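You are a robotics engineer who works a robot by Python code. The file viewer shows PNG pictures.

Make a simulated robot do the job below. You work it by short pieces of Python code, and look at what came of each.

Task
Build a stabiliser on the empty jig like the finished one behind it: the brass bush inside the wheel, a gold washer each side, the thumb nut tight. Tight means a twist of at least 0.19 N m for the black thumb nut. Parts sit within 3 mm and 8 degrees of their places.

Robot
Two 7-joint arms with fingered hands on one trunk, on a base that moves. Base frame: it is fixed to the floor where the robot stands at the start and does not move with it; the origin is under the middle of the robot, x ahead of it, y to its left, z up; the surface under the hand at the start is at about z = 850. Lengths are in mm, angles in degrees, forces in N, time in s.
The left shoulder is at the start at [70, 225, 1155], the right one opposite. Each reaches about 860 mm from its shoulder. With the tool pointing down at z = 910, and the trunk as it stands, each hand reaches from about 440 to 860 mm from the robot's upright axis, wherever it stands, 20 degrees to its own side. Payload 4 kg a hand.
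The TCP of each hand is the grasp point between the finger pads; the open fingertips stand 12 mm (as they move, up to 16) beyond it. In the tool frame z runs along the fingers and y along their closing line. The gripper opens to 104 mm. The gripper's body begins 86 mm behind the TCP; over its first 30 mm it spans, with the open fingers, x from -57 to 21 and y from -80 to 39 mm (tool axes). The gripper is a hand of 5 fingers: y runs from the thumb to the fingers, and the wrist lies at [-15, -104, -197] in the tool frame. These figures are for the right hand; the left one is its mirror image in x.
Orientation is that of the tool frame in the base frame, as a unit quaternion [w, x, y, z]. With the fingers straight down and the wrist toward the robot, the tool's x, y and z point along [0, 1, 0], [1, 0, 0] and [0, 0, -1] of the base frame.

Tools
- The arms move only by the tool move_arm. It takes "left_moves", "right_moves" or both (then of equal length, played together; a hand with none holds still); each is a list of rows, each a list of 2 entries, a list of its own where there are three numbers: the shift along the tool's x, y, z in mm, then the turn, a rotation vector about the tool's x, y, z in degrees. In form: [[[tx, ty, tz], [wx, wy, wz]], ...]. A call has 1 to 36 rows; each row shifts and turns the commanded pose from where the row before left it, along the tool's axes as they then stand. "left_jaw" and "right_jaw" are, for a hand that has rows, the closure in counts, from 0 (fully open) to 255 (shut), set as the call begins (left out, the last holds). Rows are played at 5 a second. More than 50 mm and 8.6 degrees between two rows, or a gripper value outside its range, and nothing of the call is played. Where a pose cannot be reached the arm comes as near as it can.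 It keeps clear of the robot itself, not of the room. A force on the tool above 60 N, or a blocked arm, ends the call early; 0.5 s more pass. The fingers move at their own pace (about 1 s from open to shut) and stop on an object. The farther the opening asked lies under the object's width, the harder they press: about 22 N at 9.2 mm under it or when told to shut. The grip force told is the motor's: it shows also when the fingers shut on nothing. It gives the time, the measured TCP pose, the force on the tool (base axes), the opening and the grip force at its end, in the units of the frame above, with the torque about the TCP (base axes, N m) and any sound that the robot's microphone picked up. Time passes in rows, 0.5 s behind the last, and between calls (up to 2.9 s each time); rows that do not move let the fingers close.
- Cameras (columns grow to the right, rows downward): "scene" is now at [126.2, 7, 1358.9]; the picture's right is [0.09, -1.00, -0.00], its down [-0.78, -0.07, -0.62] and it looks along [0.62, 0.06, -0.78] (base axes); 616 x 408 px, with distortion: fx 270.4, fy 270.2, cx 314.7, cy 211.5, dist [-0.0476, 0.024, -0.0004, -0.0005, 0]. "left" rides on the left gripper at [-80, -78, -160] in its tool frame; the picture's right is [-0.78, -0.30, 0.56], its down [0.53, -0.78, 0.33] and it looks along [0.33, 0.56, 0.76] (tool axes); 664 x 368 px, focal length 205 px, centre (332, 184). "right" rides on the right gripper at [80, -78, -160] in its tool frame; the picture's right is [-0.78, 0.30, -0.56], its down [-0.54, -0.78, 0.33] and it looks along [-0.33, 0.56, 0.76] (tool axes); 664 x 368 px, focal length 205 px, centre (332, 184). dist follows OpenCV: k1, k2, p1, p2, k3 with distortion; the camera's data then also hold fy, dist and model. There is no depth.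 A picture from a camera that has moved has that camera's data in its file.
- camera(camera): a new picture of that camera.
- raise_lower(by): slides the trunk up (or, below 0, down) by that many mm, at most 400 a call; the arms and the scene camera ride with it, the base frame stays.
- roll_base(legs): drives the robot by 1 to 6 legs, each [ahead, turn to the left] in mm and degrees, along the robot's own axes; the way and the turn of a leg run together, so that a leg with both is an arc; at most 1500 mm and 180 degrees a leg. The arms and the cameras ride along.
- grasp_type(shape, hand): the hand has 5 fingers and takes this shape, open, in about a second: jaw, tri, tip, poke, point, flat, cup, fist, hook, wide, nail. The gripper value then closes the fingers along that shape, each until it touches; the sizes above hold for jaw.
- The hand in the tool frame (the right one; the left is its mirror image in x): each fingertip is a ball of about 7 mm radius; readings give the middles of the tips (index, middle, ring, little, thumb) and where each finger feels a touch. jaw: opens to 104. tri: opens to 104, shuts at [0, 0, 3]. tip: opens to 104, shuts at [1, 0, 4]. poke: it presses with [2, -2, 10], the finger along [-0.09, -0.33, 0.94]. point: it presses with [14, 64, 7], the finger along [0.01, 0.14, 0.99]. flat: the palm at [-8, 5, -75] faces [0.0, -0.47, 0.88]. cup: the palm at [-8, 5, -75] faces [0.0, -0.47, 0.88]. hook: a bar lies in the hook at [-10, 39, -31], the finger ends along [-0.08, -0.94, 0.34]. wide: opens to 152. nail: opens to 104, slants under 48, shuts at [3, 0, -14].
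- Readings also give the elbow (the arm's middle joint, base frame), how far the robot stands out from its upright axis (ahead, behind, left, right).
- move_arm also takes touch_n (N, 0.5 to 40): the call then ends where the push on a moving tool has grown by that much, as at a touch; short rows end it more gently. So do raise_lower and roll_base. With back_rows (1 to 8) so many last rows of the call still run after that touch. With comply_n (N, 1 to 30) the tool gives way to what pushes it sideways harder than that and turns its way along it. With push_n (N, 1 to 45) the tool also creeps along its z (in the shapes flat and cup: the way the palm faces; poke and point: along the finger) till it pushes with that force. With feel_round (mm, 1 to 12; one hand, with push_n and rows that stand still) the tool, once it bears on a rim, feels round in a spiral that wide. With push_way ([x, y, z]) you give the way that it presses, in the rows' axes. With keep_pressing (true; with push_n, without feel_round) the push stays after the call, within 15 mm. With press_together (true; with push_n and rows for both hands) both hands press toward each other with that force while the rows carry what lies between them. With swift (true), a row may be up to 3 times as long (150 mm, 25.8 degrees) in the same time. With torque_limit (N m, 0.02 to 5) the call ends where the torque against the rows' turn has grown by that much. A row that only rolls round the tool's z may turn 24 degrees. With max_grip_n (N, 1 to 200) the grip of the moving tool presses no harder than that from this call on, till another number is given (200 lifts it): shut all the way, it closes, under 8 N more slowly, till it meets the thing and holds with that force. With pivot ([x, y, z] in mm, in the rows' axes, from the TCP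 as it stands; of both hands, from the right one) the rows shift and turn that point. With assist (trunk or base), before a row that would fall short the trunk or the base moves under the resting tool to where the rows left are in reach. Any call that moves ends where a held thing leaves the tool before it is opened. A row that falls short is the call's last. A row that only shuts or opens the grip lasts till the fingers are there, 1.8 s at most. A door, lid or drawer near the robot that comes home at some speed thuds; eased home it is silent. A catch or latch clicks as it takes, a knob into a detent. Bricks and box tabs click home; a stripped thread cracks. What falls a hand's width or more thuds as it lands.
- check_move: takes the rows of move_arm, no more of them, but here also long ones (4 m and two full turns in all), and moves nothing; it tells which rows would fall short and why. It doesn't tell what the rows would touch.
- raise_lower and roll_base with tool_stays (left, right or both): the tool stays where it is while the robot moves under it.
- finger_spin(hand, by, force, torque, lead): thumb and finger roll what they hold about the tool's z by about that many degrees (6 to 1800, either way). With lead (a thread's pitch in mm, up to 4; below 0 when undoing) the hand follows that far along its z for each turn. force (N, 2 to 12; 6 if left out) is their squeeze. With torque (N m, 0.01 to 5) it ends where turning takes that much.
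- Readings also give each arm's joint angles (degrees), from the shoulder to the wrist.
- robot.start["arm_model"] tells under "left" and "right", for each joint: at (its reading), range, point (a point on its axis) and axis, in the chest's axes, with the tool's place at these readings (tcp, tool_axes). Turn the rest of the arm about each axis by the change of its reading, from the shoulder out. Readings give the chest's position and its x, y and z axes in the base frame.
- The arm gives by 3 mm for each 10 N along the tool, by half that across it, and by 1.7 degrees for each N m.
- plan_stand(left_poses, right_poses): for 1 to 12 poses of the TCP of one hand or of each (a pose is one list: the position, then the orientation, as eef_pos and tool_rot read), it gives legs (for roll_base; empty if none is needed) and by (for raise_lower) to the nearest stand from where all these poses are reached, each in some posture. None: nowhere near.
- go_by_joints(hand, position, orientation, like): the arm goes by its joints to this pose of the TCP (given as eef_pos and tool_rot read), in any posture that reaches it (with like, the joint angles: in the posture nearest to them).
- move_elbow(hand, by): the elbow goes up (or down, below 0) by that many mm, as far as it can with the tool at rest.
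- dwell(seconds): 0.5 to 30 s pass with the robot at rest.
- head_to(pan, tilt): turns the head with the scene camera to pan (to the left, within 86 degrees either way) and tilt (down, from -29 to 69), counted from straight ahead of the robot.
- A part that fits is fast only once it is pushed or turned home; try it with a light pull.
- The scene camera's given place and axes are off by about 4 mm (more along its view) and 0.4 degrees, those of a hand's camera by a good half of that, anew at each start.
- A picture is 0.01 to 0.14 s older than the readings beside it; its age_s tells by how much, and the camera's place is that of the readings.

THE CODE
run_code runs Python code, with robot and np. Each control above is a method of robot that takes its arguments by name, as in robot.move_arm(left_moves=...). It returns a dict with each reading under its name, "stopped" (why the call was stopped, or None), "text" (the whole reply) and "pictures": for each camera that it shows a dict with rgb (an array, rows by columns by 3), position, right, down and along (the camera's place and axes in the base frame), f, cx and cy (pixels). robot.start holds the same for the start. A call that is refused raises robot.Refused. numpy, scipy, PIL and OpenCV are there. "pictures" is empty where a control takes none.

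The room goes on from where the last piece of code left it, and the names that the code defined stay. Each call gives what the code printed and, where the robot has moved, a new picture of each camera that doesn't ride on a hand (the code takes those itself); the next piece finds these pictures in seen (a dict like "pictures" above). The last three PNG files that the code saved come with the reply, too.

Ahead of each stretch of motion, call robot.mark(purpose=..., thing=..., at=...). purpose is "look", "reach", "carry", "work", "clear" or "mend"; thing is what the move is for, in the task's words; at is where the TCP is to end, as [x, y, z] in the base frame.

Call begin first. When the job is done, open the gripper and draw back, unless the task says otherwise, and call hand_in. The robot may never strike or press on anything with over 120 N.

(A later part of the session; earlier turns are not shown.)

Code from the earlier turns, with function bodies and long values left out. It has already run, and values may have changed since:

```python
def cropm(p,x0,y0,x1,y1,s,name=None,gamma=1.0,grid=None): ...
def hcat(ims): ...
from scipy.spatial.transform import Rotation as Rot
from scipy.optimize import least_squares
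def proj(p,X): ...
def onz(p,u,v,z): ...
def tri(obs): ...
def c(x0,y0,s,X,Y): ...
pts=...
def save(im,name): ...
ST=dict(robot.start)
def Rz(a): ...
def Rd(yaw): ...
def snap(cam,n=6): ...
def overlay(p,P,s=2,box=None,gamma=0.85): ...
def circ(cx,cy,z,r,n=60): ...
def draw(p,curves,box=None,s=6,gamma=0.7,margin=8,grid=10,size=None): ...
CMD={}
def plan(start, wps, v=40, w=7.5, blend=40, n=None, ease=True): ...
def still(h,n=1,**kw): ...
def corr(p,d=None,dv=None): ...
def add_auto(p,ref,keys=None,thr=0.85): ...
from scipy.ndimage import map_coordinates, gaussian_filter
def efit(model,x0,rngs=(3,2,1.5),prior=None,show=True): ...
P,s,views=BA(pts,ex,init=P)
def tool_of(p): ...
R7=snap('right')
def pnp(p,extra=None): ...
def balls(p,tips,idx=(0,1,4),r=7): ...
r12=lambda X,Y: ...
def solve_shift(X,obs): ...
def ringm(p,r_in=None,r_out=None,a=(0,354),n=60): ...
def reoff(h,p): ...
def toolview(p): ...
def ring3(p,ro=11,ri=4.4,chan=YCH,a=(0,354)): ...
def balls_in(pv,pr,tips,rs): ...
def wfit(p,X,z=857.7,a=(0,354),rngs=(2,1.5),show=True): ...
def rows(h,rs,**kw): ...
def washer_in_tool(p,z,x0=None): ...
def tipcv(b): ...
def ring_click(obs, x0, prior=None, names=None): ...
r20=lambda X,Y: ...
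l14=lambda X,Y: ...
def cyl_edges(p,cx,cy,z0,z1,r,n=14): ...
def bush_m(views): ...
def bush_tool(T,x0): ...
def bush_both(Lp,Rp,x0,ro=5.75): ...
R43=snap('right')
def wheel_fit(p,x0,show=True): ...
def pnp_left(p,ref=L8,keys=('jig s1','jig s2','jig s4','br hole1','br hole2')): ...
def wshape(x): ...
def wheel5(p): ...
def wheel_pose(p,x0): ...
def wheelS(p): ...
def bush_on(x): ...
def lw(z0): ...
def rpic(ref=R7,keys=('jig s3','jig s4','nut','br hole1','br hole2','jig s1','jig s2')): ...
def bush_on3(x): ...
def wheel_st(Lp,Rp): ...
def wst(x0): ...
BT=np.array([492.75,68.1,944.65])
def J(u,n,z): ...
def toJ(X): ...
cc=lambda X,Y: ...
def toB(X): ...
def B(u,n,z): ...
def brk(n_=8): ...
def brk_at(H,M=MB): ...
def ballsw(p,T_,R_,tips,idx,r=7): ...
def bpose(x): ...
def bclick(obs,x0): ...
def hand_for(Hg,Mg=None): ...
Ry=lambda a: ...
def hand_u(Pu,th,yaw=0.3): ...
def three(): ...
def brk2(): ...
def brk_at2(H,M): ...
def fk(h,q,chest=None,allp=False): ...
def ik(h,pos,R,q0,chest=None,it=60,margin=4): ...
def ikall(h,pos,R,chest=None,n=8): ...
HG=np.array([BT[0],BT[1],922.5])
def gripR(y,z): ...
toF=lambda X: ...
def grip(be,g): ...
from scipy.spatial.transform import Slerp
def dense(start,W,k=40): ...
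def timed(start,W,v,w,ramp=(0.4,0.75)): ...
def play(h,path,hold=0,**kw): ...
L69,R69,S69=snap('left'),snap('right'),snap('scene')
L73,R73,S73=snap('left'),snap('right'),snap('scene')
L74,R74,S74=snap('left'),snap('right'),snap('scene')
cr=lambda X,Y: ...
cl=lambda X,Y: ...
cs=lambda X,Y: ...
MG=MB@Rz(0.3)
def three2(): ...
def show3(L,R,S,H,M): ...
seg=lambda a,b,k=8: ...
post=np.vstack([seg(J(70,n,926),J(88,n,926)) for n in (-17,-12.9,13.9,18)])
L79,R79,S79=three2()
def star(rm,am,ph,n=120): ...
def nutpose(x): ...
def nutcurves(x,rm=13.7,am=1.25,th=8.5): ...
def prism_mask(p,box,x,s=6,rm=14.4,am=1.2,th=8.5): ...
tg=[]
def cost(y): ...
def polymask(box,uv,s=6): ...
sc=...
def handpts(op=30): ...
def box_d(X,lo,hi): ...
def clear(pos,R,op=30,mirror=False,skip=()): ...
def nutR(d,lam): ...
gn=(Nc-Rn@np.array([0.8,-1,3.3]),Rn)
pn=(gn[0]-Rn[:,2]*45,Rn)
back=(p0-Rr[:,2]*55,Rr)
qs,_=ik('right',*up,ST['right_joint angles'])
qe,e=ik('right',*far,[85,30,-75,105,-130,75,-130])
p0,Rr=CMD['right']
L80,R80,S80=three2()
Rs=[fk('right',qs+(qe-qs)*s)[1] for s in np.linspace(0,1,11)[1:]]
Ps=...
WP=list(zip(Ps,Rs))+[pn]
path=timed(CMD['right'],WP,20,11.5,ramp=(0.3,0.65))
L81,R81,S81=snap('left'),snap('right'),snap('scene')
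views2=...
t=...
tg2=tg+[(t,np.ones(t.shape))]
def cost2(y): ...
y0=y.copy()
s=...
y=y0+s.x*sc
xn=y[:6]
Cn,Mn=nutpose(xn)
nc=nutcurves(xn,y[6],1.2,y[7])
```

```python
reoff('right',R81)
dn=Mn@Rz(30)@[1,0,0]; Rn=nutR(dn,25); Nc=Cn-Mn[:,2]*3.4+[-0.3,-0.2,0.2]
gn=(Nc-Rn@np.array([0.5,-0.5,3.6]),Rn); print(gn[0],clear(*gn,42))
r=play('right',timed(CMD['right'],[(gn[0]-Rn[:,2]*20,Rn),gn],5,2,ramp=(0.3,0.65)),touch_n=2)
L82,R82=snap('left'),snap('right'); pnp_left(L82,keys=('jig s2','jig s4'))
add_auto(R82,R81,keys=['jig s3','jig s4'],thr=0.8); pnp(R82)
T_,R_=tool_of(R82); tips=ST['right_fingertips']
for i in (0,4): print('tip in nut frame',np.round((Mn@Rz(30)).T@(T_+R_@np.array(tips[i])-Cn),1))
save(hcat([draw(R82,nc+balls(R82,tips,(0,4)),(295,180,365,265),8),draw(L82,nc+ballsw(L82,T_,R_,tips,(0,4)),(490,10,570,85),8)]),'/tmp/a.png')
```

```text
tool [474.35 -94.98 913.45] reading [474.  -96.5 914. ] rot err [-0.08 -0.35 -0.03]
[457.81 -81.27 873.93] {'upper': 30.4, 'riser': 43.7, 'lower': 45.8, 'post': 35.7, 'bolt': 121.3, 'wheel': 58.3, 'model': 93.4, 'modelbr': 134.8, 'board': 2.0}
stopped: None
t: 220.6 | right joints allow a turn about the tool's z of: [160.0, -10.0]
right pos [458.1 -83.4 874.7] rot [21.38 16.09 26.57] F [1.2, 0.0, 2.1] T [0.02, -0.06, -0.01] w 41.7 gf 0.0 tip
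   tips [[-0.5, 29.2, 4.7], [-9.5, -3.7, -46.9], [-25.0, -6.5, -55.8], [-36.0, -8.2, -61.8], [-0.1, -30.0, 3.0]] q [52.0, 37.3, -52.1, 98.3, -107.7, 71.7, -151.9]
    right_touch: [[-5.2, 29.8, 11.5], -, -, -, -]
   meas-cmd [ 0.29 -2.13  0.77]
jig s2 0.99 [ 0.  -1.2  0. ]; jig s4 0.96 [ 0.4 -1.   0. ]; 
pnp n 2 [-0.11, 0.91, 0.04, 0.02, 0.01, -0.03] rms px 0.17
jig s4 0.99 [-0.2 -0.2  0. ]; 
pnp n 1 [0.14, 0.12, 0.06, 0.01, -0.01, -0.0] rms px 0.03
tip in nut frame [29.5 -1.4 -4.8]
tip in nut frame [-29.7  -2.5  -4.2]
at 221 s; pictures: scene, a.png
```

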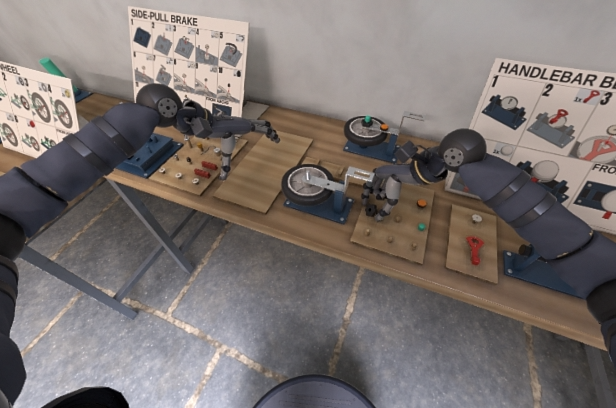

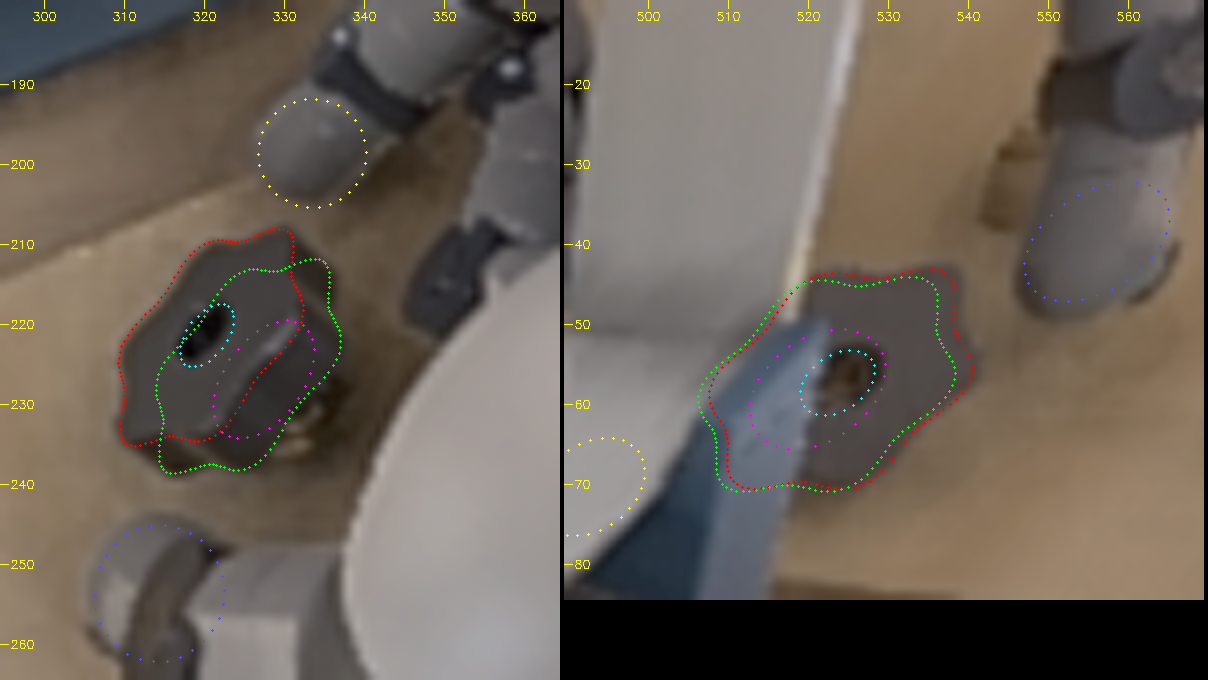

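```python
Mq=Mn@Rz(30); d=Mq@np.array([0,0.7,1.1])+[0,0,0.3]; print(d)
r=play('right',[(CMD['right'][0]+d,CMD['right'][1])],hold=6,right_jaw=255,max_grip_n=6)
L83,R83=snap('left'),snap('right'); pnp_left(L83,keys=('jig s2','jig s4'))
add_auto(R83,R81,keys=['jig s3','jig s4'],thr=0.8); pnp(R83)
T_,R_=tool_of(R83); tips=ST['right_fingertips']
for i in (0,4): print('tip in nut frame',np.round(Mq.T@(T_+R_@np.array(tips[i])-Cn),1))
save(hcat([draw(R83,nc,(295,180,365,265),8),draw(L83,nc,(490,10,570,85),8)]),'/tmp/a.png')
```

```text
[-0.62  1.14  0.42]
stopped: None
t: 222.1 | right joints allow a turn about the tool's z of: [160.0, -10.0]
right pos [456.6 -81.5 875.5] rot [21.62 16.17 26.57] F [0.1, 1.2, 1.3] T [0.02, 0.0, -0.01] w 24.9 gf 3.4 tip
   tips [[-0.1, 20.3, 4.4], [-8.0, -4.0, -52.0], [-24.8, -7.4, -59.9], [-36.3, -7.3, -66.0], [0.0, -22.1, 2.7]] q [52.0, 37.1, -52.2, 98.5, -107.9, 71.7, -151.6]
    right_mean force: [-0.12, 0.43, 0.61]
    right_touch: [[-0.1, 16.4, 2.8], -, -, -, [-0.9, -15.9, 1.7]]
   meas-cmd [-0.59 -1.37  1.15]
jig s2 0.99 [ 0.  -1.2  0. ]; jig s4 0.94 [ 0.4 -0.4  0. ]; 
pnp n 2 [-0.15, 0.93, 0.28, 0.0, 0.01, -0.02] rms px 0.24
jig s4 0.99 [-0.6  0.   0. ]; 
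pnp n 1 [0.45, -0.01, 0.03, -0.0, -0.02, -0.01] rms px 0.05
tip in nut frame [20.8  1.5 -3.2]
tip in nut frame [-21.6   0.2  -2.8]
at 222 s; pictures: scene, a.png
```

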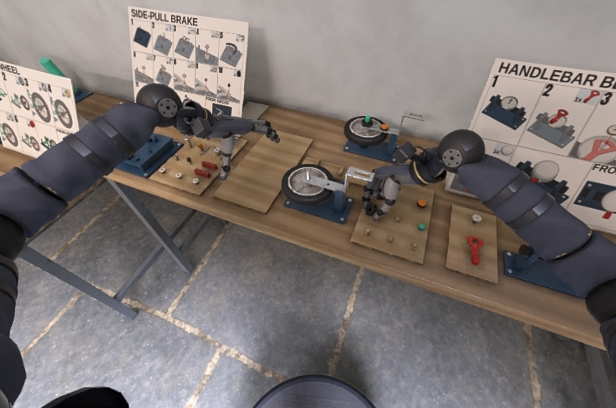

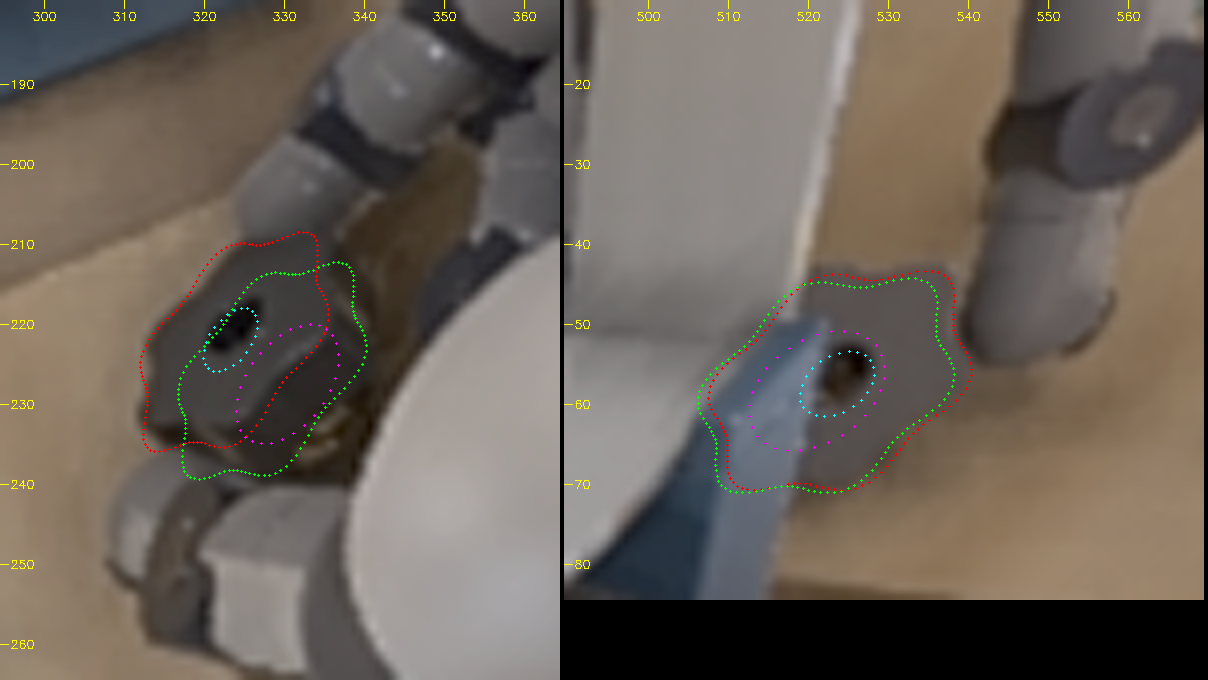

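```python
reoff('right',R83)
Nt=R_.T@(Nc-T_); Mnt=R_.T@Mq; print(Nt)
NF=np.array([495,-130.,0])
dl=np.array([dn[0],dn[1],0]); Rl=nutR(dl,28)
robot.mark(purpose='mend',thing='black thumb nut, knocked askew',at=[497,-132,875])
p0,Rr=CMD['right']
g2=(NF+[0,0,877]-Rl@Nt,Rl); print(g2[0],np.degrees(np.arccos((Rl@Mnt)[2,2])))
path=[(p0,Rr)]+timed(CMD['right'],[(p0+[0,1,10],Rr),(p0+[2,0,19],Rr),(g2[0]+[-8,10,12],Rl),g2],6,3,ramp=(0.3,0.65))
r=play('right',path)
L84,R84,S84=snap('left'),snap('right'),snap('scene'); pnp_left(L84,keys=('jig s2','jig s4'))
add_auto(R84,R81,keys=['jig s3','jig s4'],thr=0.8); pnp(R84)
T_,R_=tool_of(R84)
def nutc(Cm,Mm,th=7): 
    s=star(14.4,1.2,30); return [Cm+(s+[0,0,th/2])@Mm.T,Cm+(s-[0,0,th/2])@Mm.T,Cm+circ(0,0,th/2,4.2,24)@Mm.T]
cv=nutc(T_+R_@Nt,R_@Mnt); print(cv[1][:,2].min())
save(hcat([draw(R84,cv,(295,180,365,265),8),draw(S84,cv,(375,180,425,230),10)]),'/tmp/a.png')
```

```text
tool [457.39 -79.89 873.49] reading [456.6 -81.5 875.5] rot err [ 0.05 -0.42 -0.19]
[-0.6  -0.91  2.66]
[ 496.14 -130.18  879.63] 49.20711195204058
stopped: None
t: 226.0 | right joints allow a turn about the tool's z of: [170.0, 0.0]
right pos [ 495.  -131.8  880.3] rot [26.95  7.11 28.85] F [0.2, -0.1, -0.6] T [-0.02, 0.01, 0.02] w 25.2 gf 2.5 tip
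   tips [[-0.1, 20.3, 4.4], [-7.7, -2.9, -52.5], [-25.6, -6.8, -60.8], [-35.9, -7.2, -66.6], [0.0, -22.1, 2.7]] q [46.6, 42.2, -44.4, 93.6, -100.3, 62.6, -167.5]
    right_touch: [[1.2, 15.3, 3.3], -, -, -, [-0.3, -16.0, 0.7]]
   meas-cmd [-1.14 -1.62  0.67]
jig s2 0.99 [ 0.  -1.2  0. ]; jig s4 0.96 [ 0.4 -0.8  0. ]; 
pnp n 2 [-0.12, 0.92, 0.12, 0.01, 0.01, -0.03] rms px 0.19
jig s4 0.99 [1.2 0.6 0. ]; 
pnp n 1 [-0.92, -0.24, -0.2, -0.02, 0.03, 0.02] rms px 0.09
863.271172756554
at 226 s; pictures: scene, a.png
```

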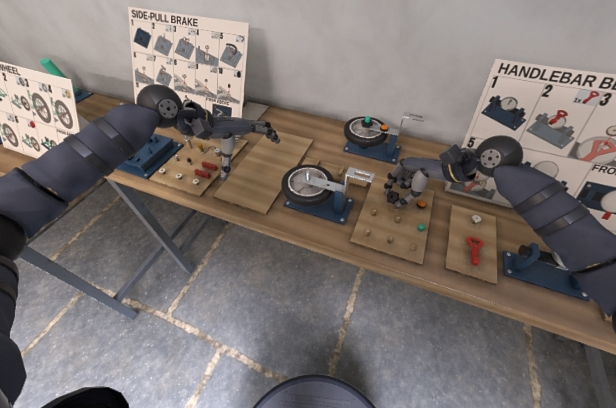

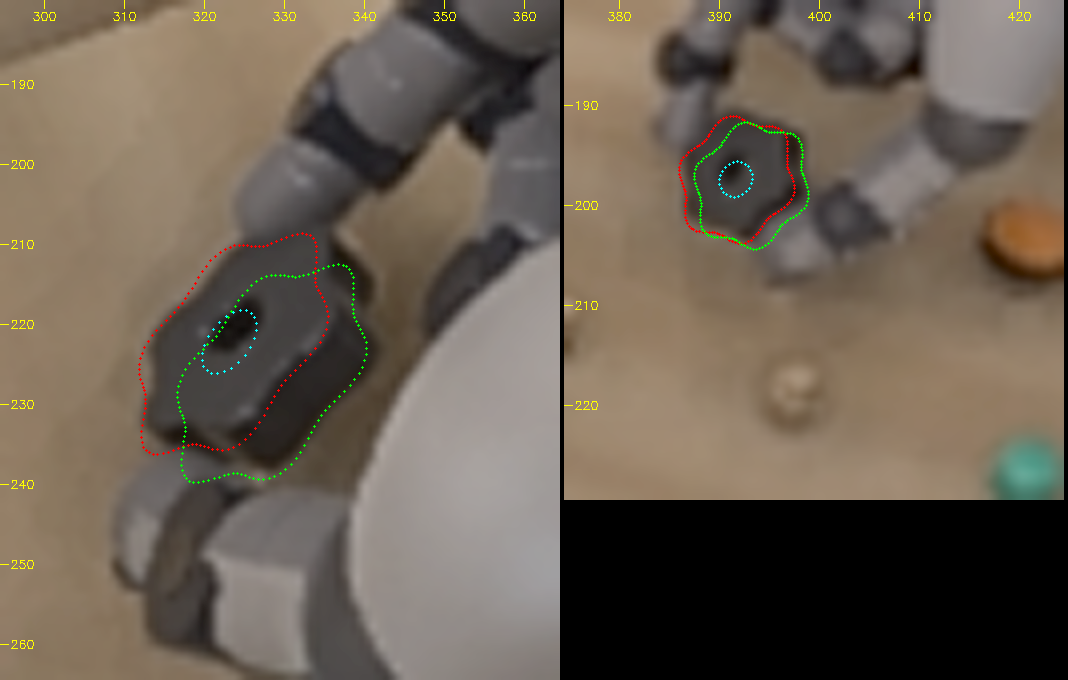

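```python
reoff('right',R84)
p0,Rr=CMD['right']; side=-(R_@Mnt)[:,2]*[1,1,0]; side/=np.linalg.norm(side); print(side)
path=[(p0+[0,0,-dz]+side*ds,Rr) for dz,ds in [(1.5,0),(3.8,0),(5.8,0),(7,1.2),(8.2,2.6),(9.4,3.8),(10.3,4.5)]]
r=play('right',path,touch_n=4)
R85=snap('right')
r=still('right',2,right_jaw=150)
L86,R86,S86=snap('left'),snap('right'),snap('scene'); pnp_left(L86,keys=('jig s2','jig s4'))
add_auto(R86,R81,keys=['jig s3','jig s4'],thr=0.8); pnp(R86)
save(hcat([cropm(R85,295,180,365,265,7,None,0.6,10),cropm(R86,295,180,365,265,7,None,0.6,10)]),'/tmp/a.png'); save(cropm(S86,375,180,425,230,12,None,0.6,10),'/tmp/b.png')
```

```text
tool [ 495.76 -131.31  880.04] reading [ 495.  -131.8  880.3] rot err [-0.18 -0.26  0.04]
[ 0.49 -0.87 -0.  ]
stopped: None
t: 227.7 | right joints allow a turn about the tool's z of: [170.0, 0.0]
right pos [ 497.  -134.4  870.6] rot [26.95  7.11 28.85] F [0.1, -0.4, 1.3] T [-0.01, 0.02, 0.01] w 25.4 gf 3.4 tip
   tips [[-0.1, 20.3, 4.4], [-7.7, -2.9, -52.5], [-25.6, -6.8, -60.8], [-35.9, -7.2, -66.6], [0.0, -22.1, 2.7]] q [46.0, 42.0, -44.6, 92.1, -100.0, 61.9, -169.2]
    right_touch: [[0.2, 15.5, 3.3], -, -, -, [-0.7, -16.2, 2.2]]
   meas-cmd [-0.97  0.83  0.86]
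stopped: None
t: 229.3 | right joints allow a turn about the tool's z of: [170.0, 0.0]
right pos [ 498.2 -135.9  870.8] rot [26.95  7.11 28.85] F [-0.3, -0.5, 0.0] T [-0.02, 0.03, 0.03] w 41.9 gf 0.0 tip
   tips [[-0.1, 29.3, 4.7], [-7.6, -4.0, -46.8], [-24.1, -7.1, -55.7], [-37.3, -7.5, -61.1], [-0.2, -29.5, 2.9]] q [46.0, 42.0, -44.5, 92.1, -100.0, 61.8, -169.4]
    right_mean force: [-0.12, -0.16, 0.41]
    right_touch: [-, -, -, -, [-4.6, -32.9, 11.9]]
jig s2 0.99 [ 0.  -1.4  0. ]; jig s4 0.96 [ 0.4 -1.   0. ]; 
pnp n 2 [-0.12, 1.09, 0.11, 0.02, 0.01, -0.02] rms px 0.2
jig s4 0.99 [-0.8  1.2  0. ]; 
pnp n 1 [0.62, -0.54, -0.4, -0.03, -0.02, -0.02] rms px 0.09
at 229 s; pictures: scene, a.png, b.png
```

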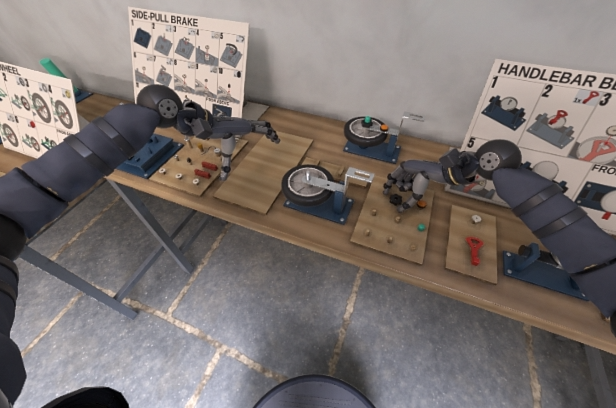

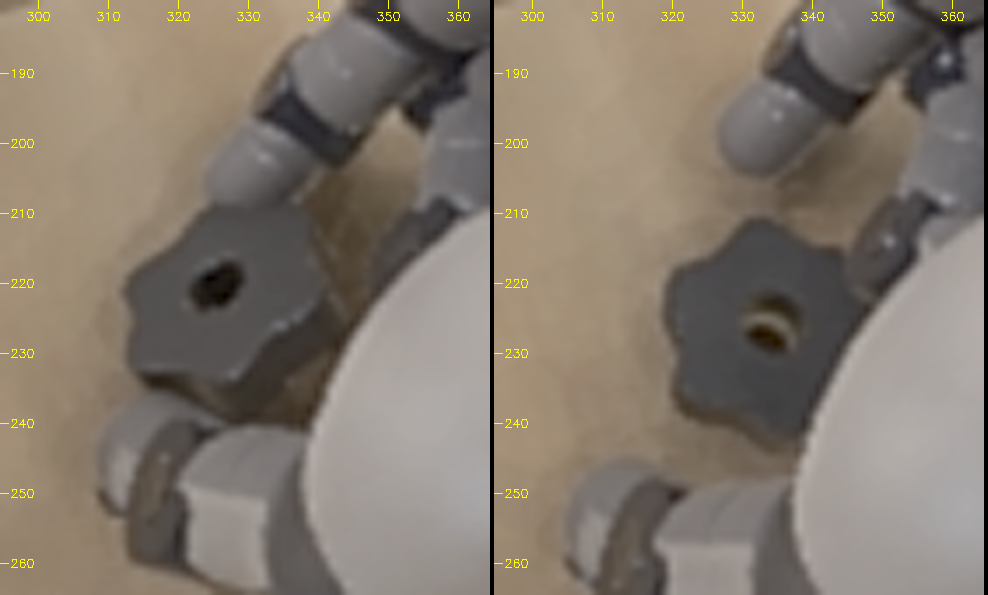

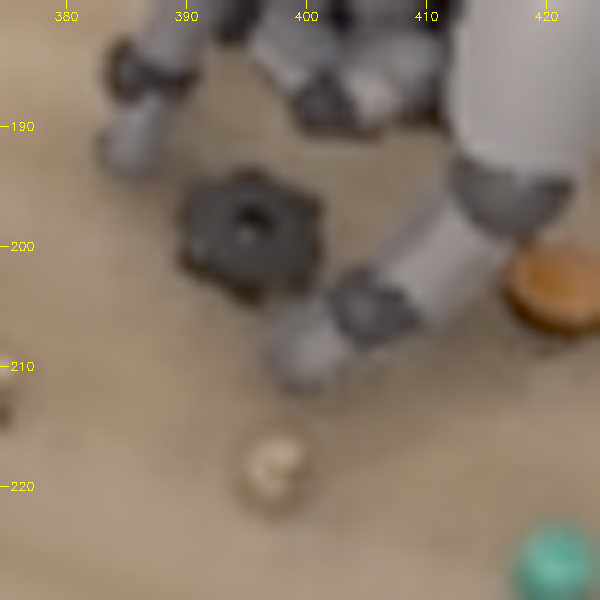

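```python
add_auto(S86,S74,keys=['jig s2','jig s4','jig s3'],thr=0.8); pnp(S86)
Xc,e=tri([(corr(R86),*c(295,180,7,773-494,322)),(corr(S86),*c(375,180,12,251,222))]); print(Xc,e)
for z in (867,868,869): print(z,onz(corr(R86),*c(295,180,7,773-494,322),z))
def model_n(x,z=868.):
    s=star(x[3],1.2,x[2],120)+[x[0],x[1],z]; C=np.array([x[0],x[1],z]); return [(R86,s[0:45],1,None,3,C),(R86,s[-8:],1,None,3,C),(R86,circ(x[0],x[1],z,4.3,30),1,None,3,C)]
best=[]
for ph in (0,15,30,45):
    x=efit(model_n,[*onz(corr(R86),*c(295,180,7,773-494,322),868)[:2],ph,14.4],rngs=(3,2,1.5))
save(draw(R86,[m[1] for m in model_n(x)]+[star(x[3],1.2,x[2],120)+[x[0],x[1],861]],(305,195,365,255),14),'/tmp/a.png')
```

```text
jig s2 0.96 [0. 0. 0.]; jig s4 0.99 [-0.4 -0.2  0. ]; jig s3 0.99 [ 0.  -0.2  0. ]; 
pnp n 3 [0.06, 0.05, -0.0, 0.0, -0.0, 0.01] rms px 0.05
[ 503.29 -141.57  867.1 ] [[0.0, -0.1], [0.2, 0.3]]
867 [ 503.23 -141.64  867.  ]
868 [ 502.85 -141.83  868.  ]
869 [ 502.46 -142.03  869.  ]
fit [502.82, -141.88, -3.86, 14.32] rms 0.42 n [45, 1, 25]
fit [502.82, -141.85, -3.97, 14.3] rms 0.38 n [45, 1, 24]
fit [502.82, -141.87, -3.93, 14.32] rms 0.39 n [45, 1, 24]
fit [502.84, -142.02, 56.01, 14.44] rms 0.35 n [45, 0, 25]
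at 229 s; pictures: a.png
```

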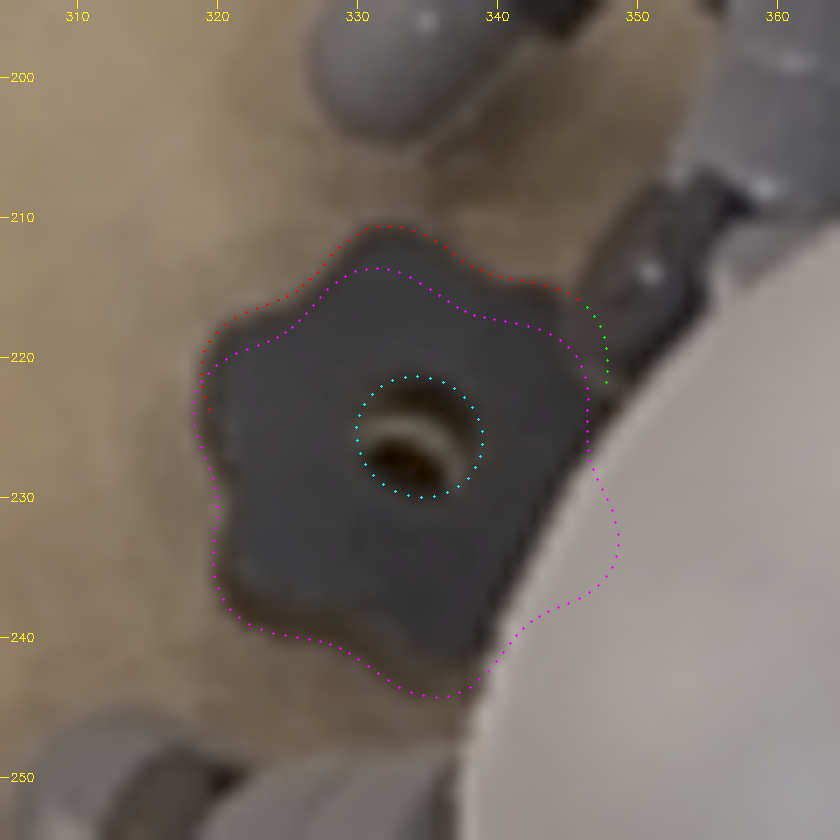

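```python
reoff('right',R86)
NC=np.array([502.95,-141.85,867.5]); Rg=Rd(26)
gT=np.array([NC[0],NC[1],870.2])-Rg@np.array([0.0,-0.7,0]); print(gT,clear(gT,Rg,42))
robot.mark(purpose='reach',thing='black thumb nut',at=gT.tolist())
p0,Rr=CMD['right']; sl=Slerp([0,1],Rot.from_matrix([Rr,Rg]))
W=[(p0+(gT-p0)*s+[0,0,h_],sl(s).as_matrix()) for s,h_ in ((0.15,3),(0.5,4),(0.9,3),(1,0))]
r=play('right',timed(CMD['right'],W,3,5,ramp=(0.4,0.75)),touch_n=3)
R87,S87=snap('right'),snap('scene')
add_auto(R87,R7,keys=['jig s3','jig s4'],thr=0.8); pnp(R87)
T_,R_=tool_of(R87); tips=ST['right_fingertips']; print(T_)
def model_n(x,z=867.5,p=R87):
    s=star(14.35,1.2,x[2],120)+[x[0],x[1],z]; C=np.array([x[0],x[1],z]); return [(p,s[12:60],1,None,3,C),(p,circ(x[0],x[1],z,4.3,30),1,None,3,C)]
x=efit(model_n,[NC[0],NC[1],-4],rngs=(3,2,1.5)); print('nut in tool',R_.T@(np.array([x[0],x[1],867.5])-T_))
save(draw(R87,[m[1] for m in model_n(x)]+[star(14.35,1.2,x[2],120)+[x[0],x[1],860.5]]+balls(R87,tips,(0,4)),(290,180,365,270),11),'/tmp/a.png')
```

```text
tool [ 498.68 -135.48  870.27] reading [ 498.2 -135.9  870.8] rot err [-0.28 -0.18  0.  ]
[ 503.58 -141.54  870.2 ] {'upper': 55.6, 'riser': 93.5, 'lower': 100.7, 'post': 97.0, 'bolt': 174.3, 'wheel': 102.4, 'model': 84.0, 'modelbr': 107.9, 'board': 2.7}
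stopped: None
t: 231.5 | right joints allow a turn about the tool's z of: [70.0, -10.0]
right pos [ 504.2 -141.6  870.8] rot [-0.08 -0.08 26.24] F [0.4, -0.8, 0.1] T [-0.04, -0.01, -0.03] w 41.6 gf 0.0 tip
   tips [[-0.1, 29.3, 4.7], [-7.6, -4.0, -46.8], [-24.1, -7.1, -55.7], [-37.3, -7.5, -61.1], [-0.2, -29.5, 2.9]] q [52.3, 41.0, -55.0, 104.7, -131.5, 70.3, -153.3]
   meas-cmd [ 0.62 -0.06  0.6 ]
jig s3 0.99 [ 0.8 -0.2  0. ]; jig s4 0.98 [0.2 0.2 0. ]; 
pnp n 2 [-0.08, 0.17, -0.56, -0.0, 0.01, 0.02] rms px 0.25
[ 503.85 -140.02  869.74]
fit [503.6, -141.65, -2.12] rms 0.72 n [30, 25]
nut in tool [-1.36 -0.95  2.24]
at 232 s; pictures: scene, a.png
```

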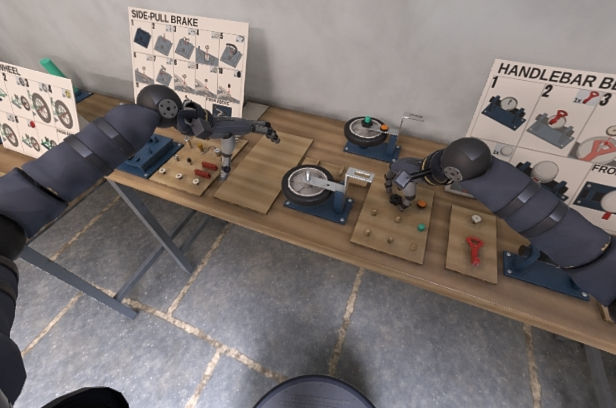

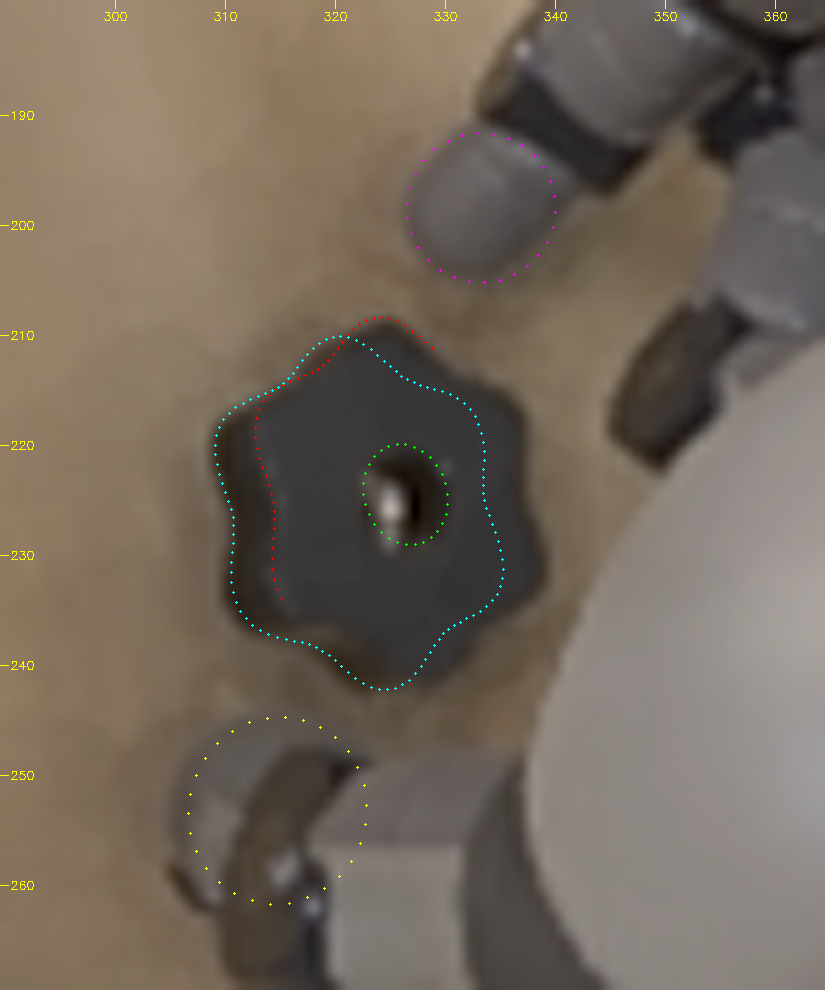

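```python
reoff('right',R87)
p0,Rr=CMD['right']; g1=p0+Rr@np.array([-1.3,-0.2,1.5])
r=play('right',[(p0+Rr@np.array([-1.0,-0.1,0.4]),Rr),(g1,Rr)],hold=5,right_jaw=255,max_grip_n=9)
R88=snap('right'); add_auto(R88,R7,keys=['jig s3','jig s4'],thr=0.8); pnp(R88)
T_,R_=tool_of(R88); tips=ST['right_fingertips']; print(T_)
def model_n(x,z=867.5,p=R88):
    s=star(14.35,1.2,x[2],120)+[x[0],x[1],z]; C=np.array([x[0],x[1],z]); return [(p,s[24:58]-[0,0,7],1,None,3,C),(p,s[84:118],1,None,3,C),(p,circ(x[0],x[1],z,4.3,30),1,None,3,C)]
x=efit(model_n,[503.4,-141.7,-3],rngs=(2,1.5)); print('nut in tool',R_.T@(np.array([x[0],x[1],867.5])-T_))
save(draw(R88,[m[1] for m in model_n(x)]+balls(R88,tips,(0,4)),(290,180,365,270),11),'/tmp/a.png')
```

```text
tool [ 503.85 -140.02  869.74] reading [ 504.2 -141.6  870.8] rot err [ 0.09 -0.04  0.09]
stopped: None
t: 233.4 | right joints allow a turn about the tool's z of: [330.0, -10.0]
right pos [ 503.5 -141.9  869.6] rot [ 0.   -0.16 26.24] F [0.6, 1.0, 2.0] T [0.05, -0.02, 0.02] w 25.3 gf 9.3 tip
   tips [[-0.3, 19.8, 3.6], [-7.8, -4.4, -55.5], [-23.4, -6.3, -62.3], [-36.1, -6.8, -69.1], [-0.6, -22.3, 2.9]] q [52.1, 41.2, -54.9, 104.7, -131.4, 70.0, -153.4]
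    right_mean force: [0.74, 0.41, 2.39]
    right_touch: [[-1.2, 15.9, 5.8], -, -, -, [-1.4, -16.6, 2.2]]
   meas-cmd [-0.74 -0.63  1.36]
jig s3 0.99 [1.  0.8 0. ]; jig s4 0.98 [0.8 1.2 0. ]; 
pnp n 2 [-0.49, -0.56, -0.69, -0.03, 0.02, 0.02] rms px 0.14
[ 503.98 -140.85  868.45]
fit [503.37, -142.52, -3.7] rms 0.38 n [34, 34, 21]
nut in tool [-1.24 -1.29  0.94]
at 233 s; pictures: scene, a.png
```

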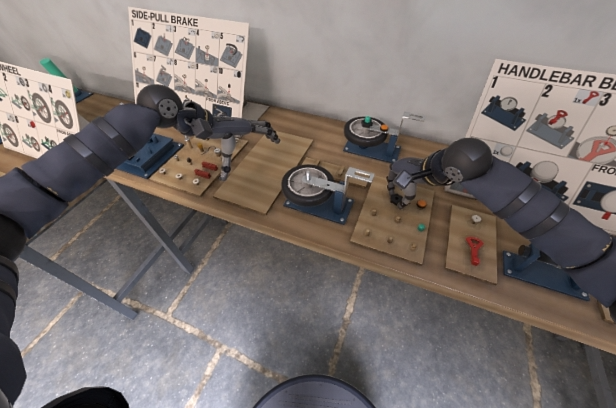

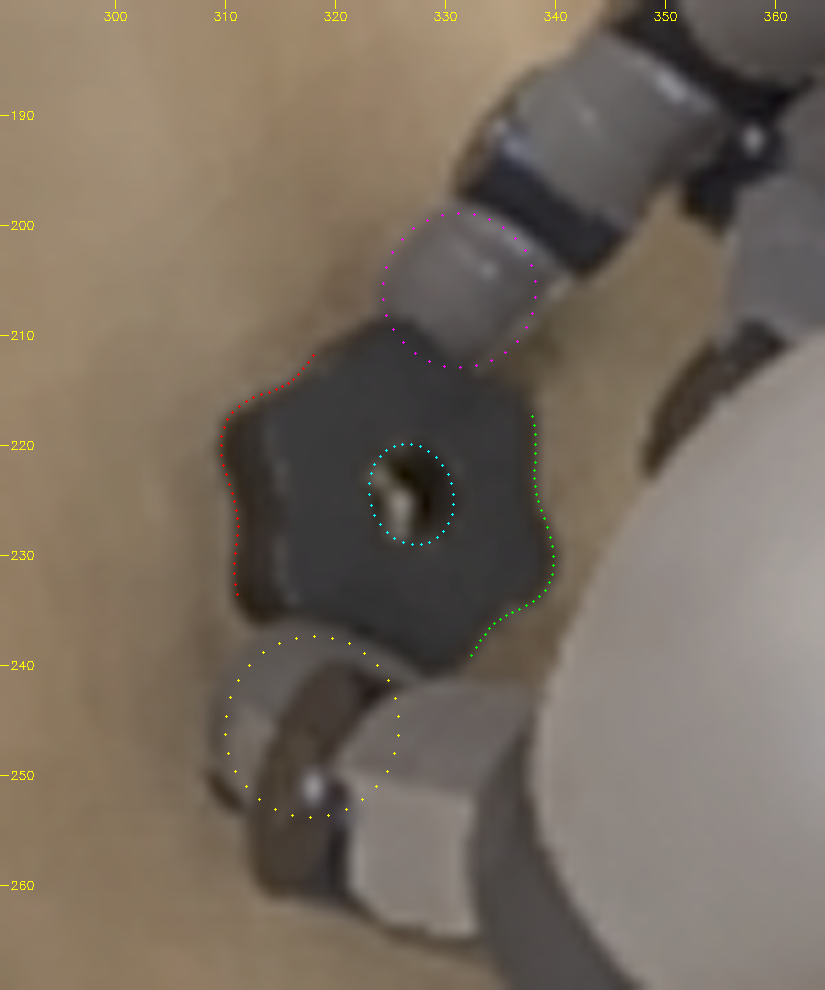

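```python
Nt=R_.T@(np.array([x[0],x[1],867.5])-T_); Mnt=R_.T@Rz(x[2]+30)
def boltc(B_,base=None):
    base=B_ if base is None else base
    return [circ(*B_,3.2,24),circ(base[0],base[1],922.5,4,24)]
ims=[]
for p in (L86,R81,R82,R86,S86):
    u,v=proj(corr(p),BT-[0,0,8])[0]; u=int(u); v=int(v); h_=18 if p is not S86 else 9
    if v<h_: continue
    ims.append(draw(p,boltc(BT),(u-h_*2//3,v-h_,u+h_*2//3,v+h_),12 if p is not S86 else 24))
save(hcat(ims),'/tmp/a.png')
```

```text
at 233 s; pictures: a.png
```

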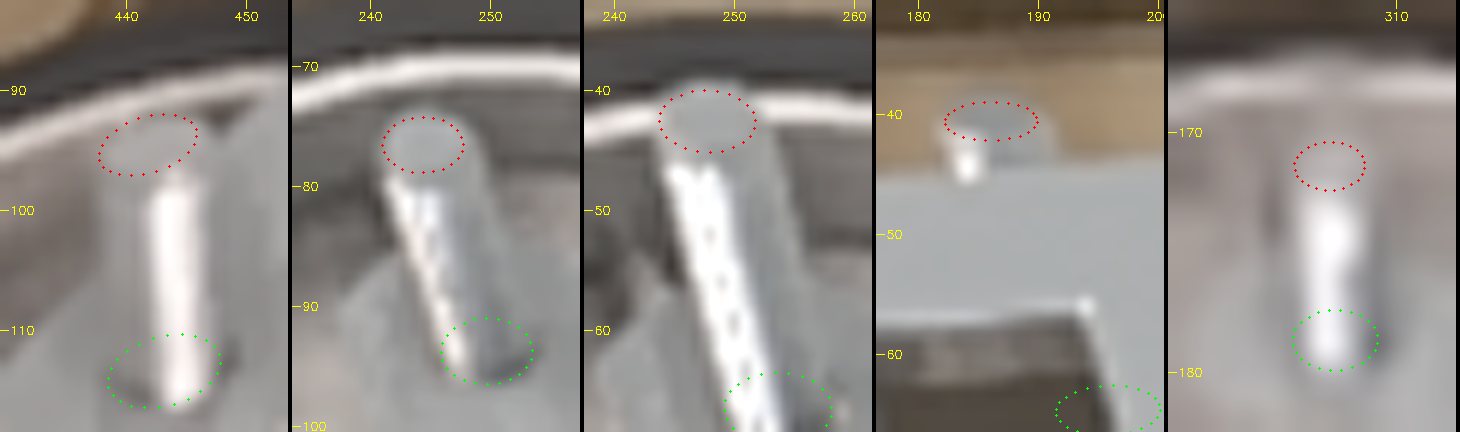

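```python
reoff('right',R88)
p0,Rr=CMD['right']; Rg=Rd(-10)
hv=np.array([BT[0],BT[1],BT[2]+6+10.5])-Rg@Nt
W=[(p0+[0,0,25],Rr),(np.array([515,-125,950.]),Rd(22)),(J(130,62,985),Rd(12)),(J(55,42,985),Rd(0)),(hv+[2,-5,10],Rd(-9)),(hv,Rg)]
path=plan(CMD['right'],W,24,5,25,None,True); print(len(path))
print(min((min(clear(p_,R_f,28,skip=('board','bolt')).values()),i) for i,(p_,R_f) in enumerate(path)))
robot.mark(purpose='carry',thing='black thumb nut',at=hv.tolist())
r=play('right',path)
L89,R89,S89=three()
add_auto(S89,S74,keys=['jig s2','jig s4','jig s3'],thr=0.8); pnp(S89)
T_,R_=tool_of(R89); Cb=T_+R_@Nt; print(toJ(Cb))
def nutw(Ct,Mm,th=7):
    s=star(14.35,1.2,30); return [Ct+s@Mm.T,Ct+(s-[0,0,th])@Mm.T,Ct+circ(0,0,0,4.3,24)@Mm.T,Ct+circ(0,0,-10.5,8,40)@Mm.T]
cv=nutw(Cb,R_@Mnt)+boltc(BT)
save(hcat([draw(R89,cv,(295,195,355,255),10),draw(L89,cv,(412,55,472,120),10)]),'/tmp/a.png')
save(hcat([cropm(R89,295,195,355,255,10,None,0.6,10),cropm(L89,412,55,472,120,10,None,0.6,10)]),'/tmp/b.png')
```

```text
tool [ 503.98 -140.85  868.45] reading [ 503.5 -141.9  869.6] rot err [ 0.24 -0.05  0.08]
17
(9.8, 10)
stopped: None
t: 237.1 | right joints allow a turn about the tool's z of: [70.0, -70.0]
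right pos [492.9  67.  962. ] rot [ 0.08 -0.41 -9.66] F [-0.3, 0.0, -0.4] T [-0.01, -0.04, 0.0] w 24.1 gf 3.8 tip
   tips [[-0.3, 19.8, 3.6], [-8.3, -3.8, -56.0], [-25.3, -4.8, -62.8], [-35.8, -6.6, -69.2], [-0.7, -23.0, 2.6]] q [84.1, 5.0, -81.6, 89.3, -133.8, 98.1, -92.2]
    right_touch: [[-0.3, 14.3, 3.8], -, -, -, [-1.8, -17.3, 3.0]]
   meas-cmd [-1.33 -2.1  -0.09]
jig s2 0.99 [ 0. -1.  0.]; jig s4 0.97 [ 0.4 -1.   0. ]; 
pnp n 2 [-0.09, 0.72, -0.03, 0.03, 0.01, -0.03] rms px 0.15
jig s4 0.99 [0.8 0.8 0. ]; jig s2 0.86 [0.4 1.4 0. ]; 
pnp n 2 [-0.37, -0.93, -0.07, -0.03, 0.02, -0.04] rms px 0.2
jig s2 0.97 [-0.6 -0.2  0. ]; jig s4 0.99 [-0.2  0.   0. ]; jig s3 0.98 [-0.8 -0.2  0. ]; 
pnp n 3 [0.09, 0.04, 0.09, 0.01, -0.02, 0.0] rms px 0.06
[  2.15  -1.04 960.62]
at 237 s; pictures: scene, a.png, b.png
```

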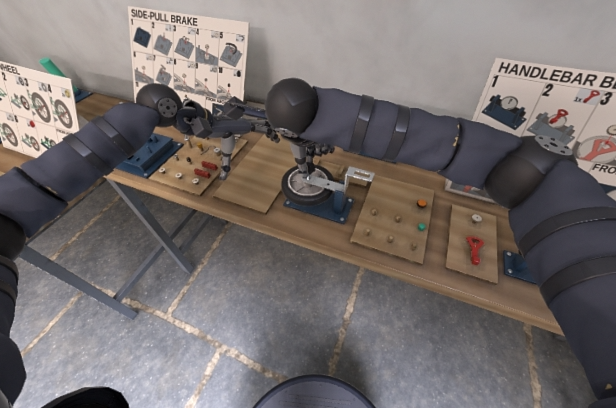

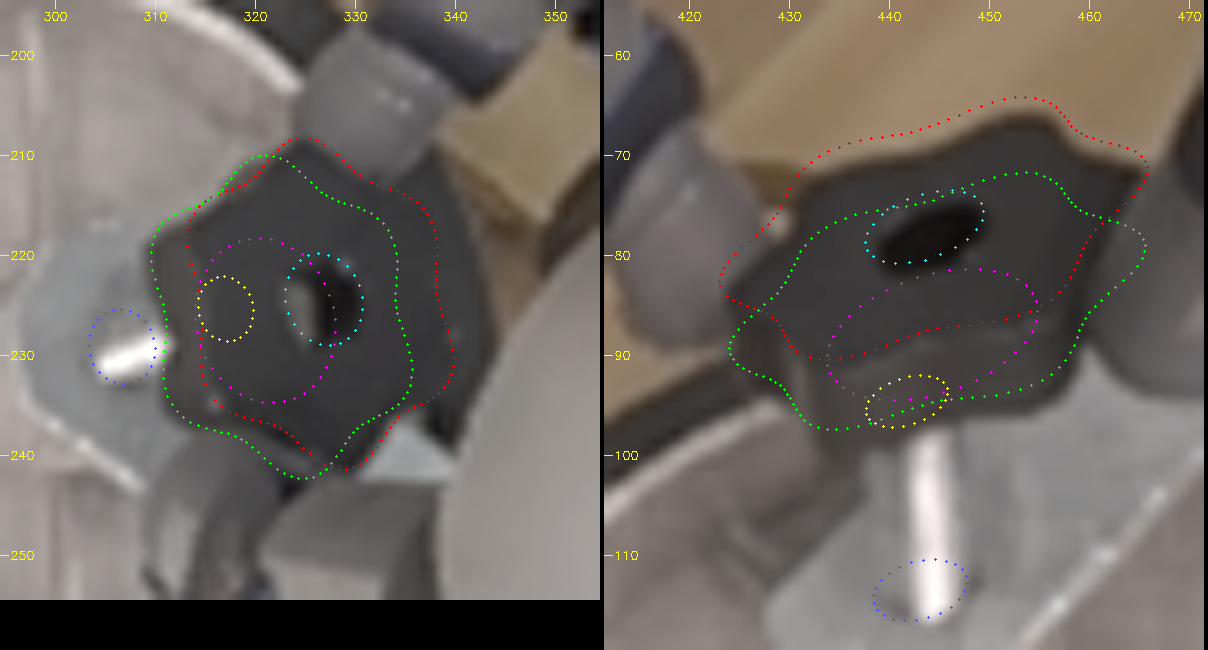

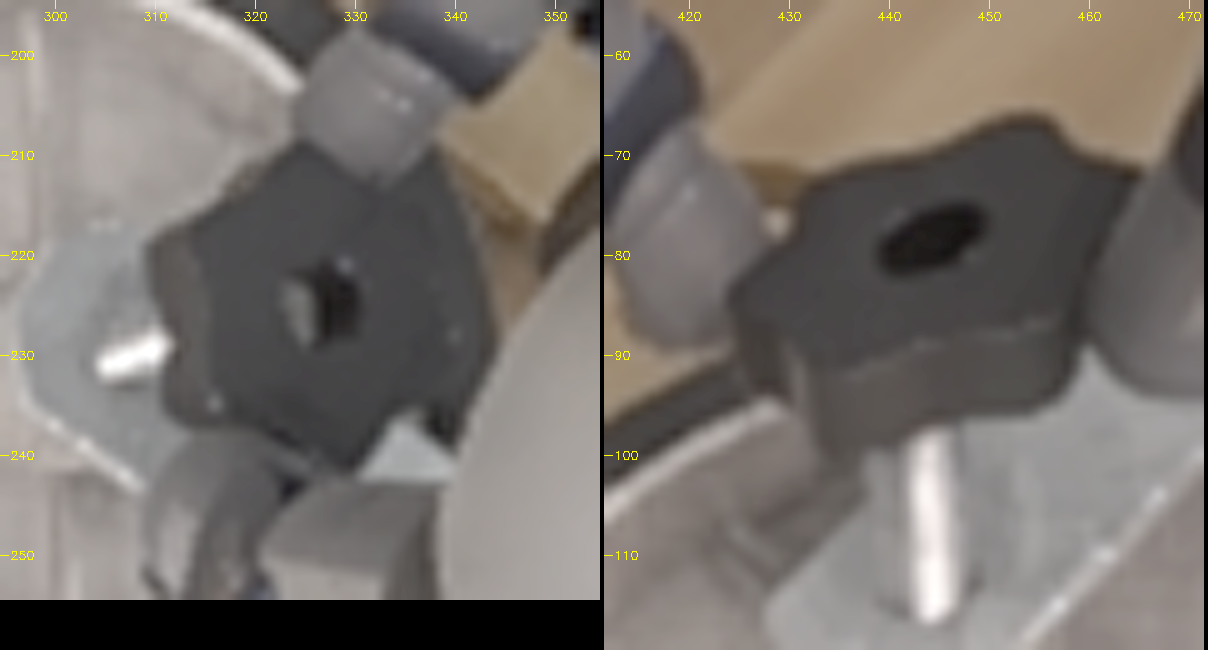

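```python
def npose(x): return np.array(x[:3]),Rot.from_rotvec(np.radians([x[3],x[4],0])).as_matrix()@Rz(x[5])
def nclick(obs,x0,th=7.8):
    # obs: (picture,(u,v),kind) kind: 'top','bot' outline point; 'hole' centre
    def f(x):
        C,Mm=npose(x); r=[]
        for p,uv,k in obs:
            q=corr(p)
            if k=='hole': r+=list(proj(q,C)[0]-uv); continue
            s=star(14.3,1.2,30,360)-[0,0,0 if k=='top' else x[6]]; a=proj(q,C+s@Mm.T); d=a-uv; j=np.linalg.norm(d,axis=1).argmin(); t=a[(j+1)%360]-a[j-1]; t/=np.linalg.norm(t); r.append(d[j,0]*t[1]-d[j,1]*t[0])
        return np.array(r+[(x[6]-th)*0.7])
    s=least_squares(f,list(x0)+[th],loss='soft_l1',f_scale=0.5); print(np.round(s.x,2).tolist(),np.round(s.fun,1)); return s.x
cr=lambda X,Y:np.array(c(295,195,10,X,Y)); cl=lambda X,Y:np.array(c(412,55,10,X-604,Y))
obs=[(L89,cl(933,239),'hole'),(R89,cr(322,302),'hole')]
obs+=[(L89,cl(*q),'top') for q in [(726,293),(765,258),(812,178),(880,163),(940,148),(1020,114),(1055,122),(1080,153),(1135,168),(830,363),(900,347),(980,333),(1050,322)]]
obs+=[(L89,cl(*q),'bot') for q in [(738,365),(835,453),(880,445),(980,420),(1040,412),(1072,388)]]
obs+=[(R89,cr(*q),'bot') for q in [(143,250),(160,232),(210,205),(160,330),(163,400),(195,428)]]
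obs+=[(R89,cr(*q),'top') for q in [(300,143),(192,240),(205,320),(213,400),(350,468),(385,425)]]
xq=nclick(obs,[*Cb,0,0,np.degrees(np.arctan2((R_@Mnt)[1,0],(R_@Mnt)[0,0]))]); Cb,Mb=npose(xq)
print('top',toJ(Cb),'bottom',toJ(Cb-Mb[:,2]*11),'axis',Mb[:,2])
cv=nutw(Cb,Mb,xq[6])+boltc(BT)
save(hcat([draw(R89,cv,(295,195,355,255),10),draw(L89,cv,(412,55,472,120),10)]),'/tmp/a.png')
```

```text
[491.34, 65.13, 958.38, 1.6, -0.38, -8.94, 8.41] [-0.5  0.2  0.1  0.4  0.1 -0.9  0.4 -0.6 -0.4  0.5  0.4 -0.1  0.1 -0.4 -0.3 -0.   0.8  0.1  0.2  0.  -0.1  0.4  0.4  0.3 -0.2 -0.2 -0.1 -0.3 -0.6  0.3 -0.2
  0.1 -0.1 -0.4 -0.5  0.4]
top [  3.25  -0.54 958.38] bottom [  2.93  -0.55 947.39] axis [-0.01 -0.03  1.  ]
at 237 s; pictures: a.png
```

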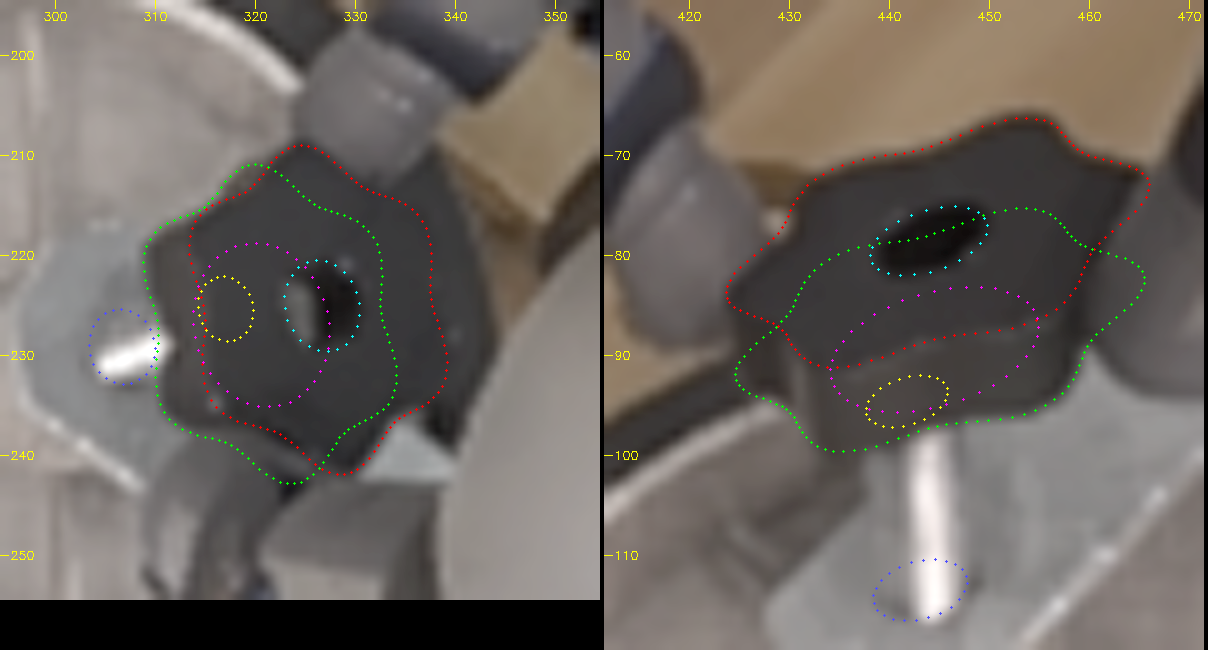

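```python
save(hcat([draw(S89,cv,(292,152,324,186),18),cropm(S89,292,152,324,186,18,None,0.6,10)]),'/tmp/a.png')
print('nut top in tool',R_.T@(Cb-T_))
```

```text
nut top in tool [-2.38 -0.92  3.18]
at 237 s; pictures: a.png
```

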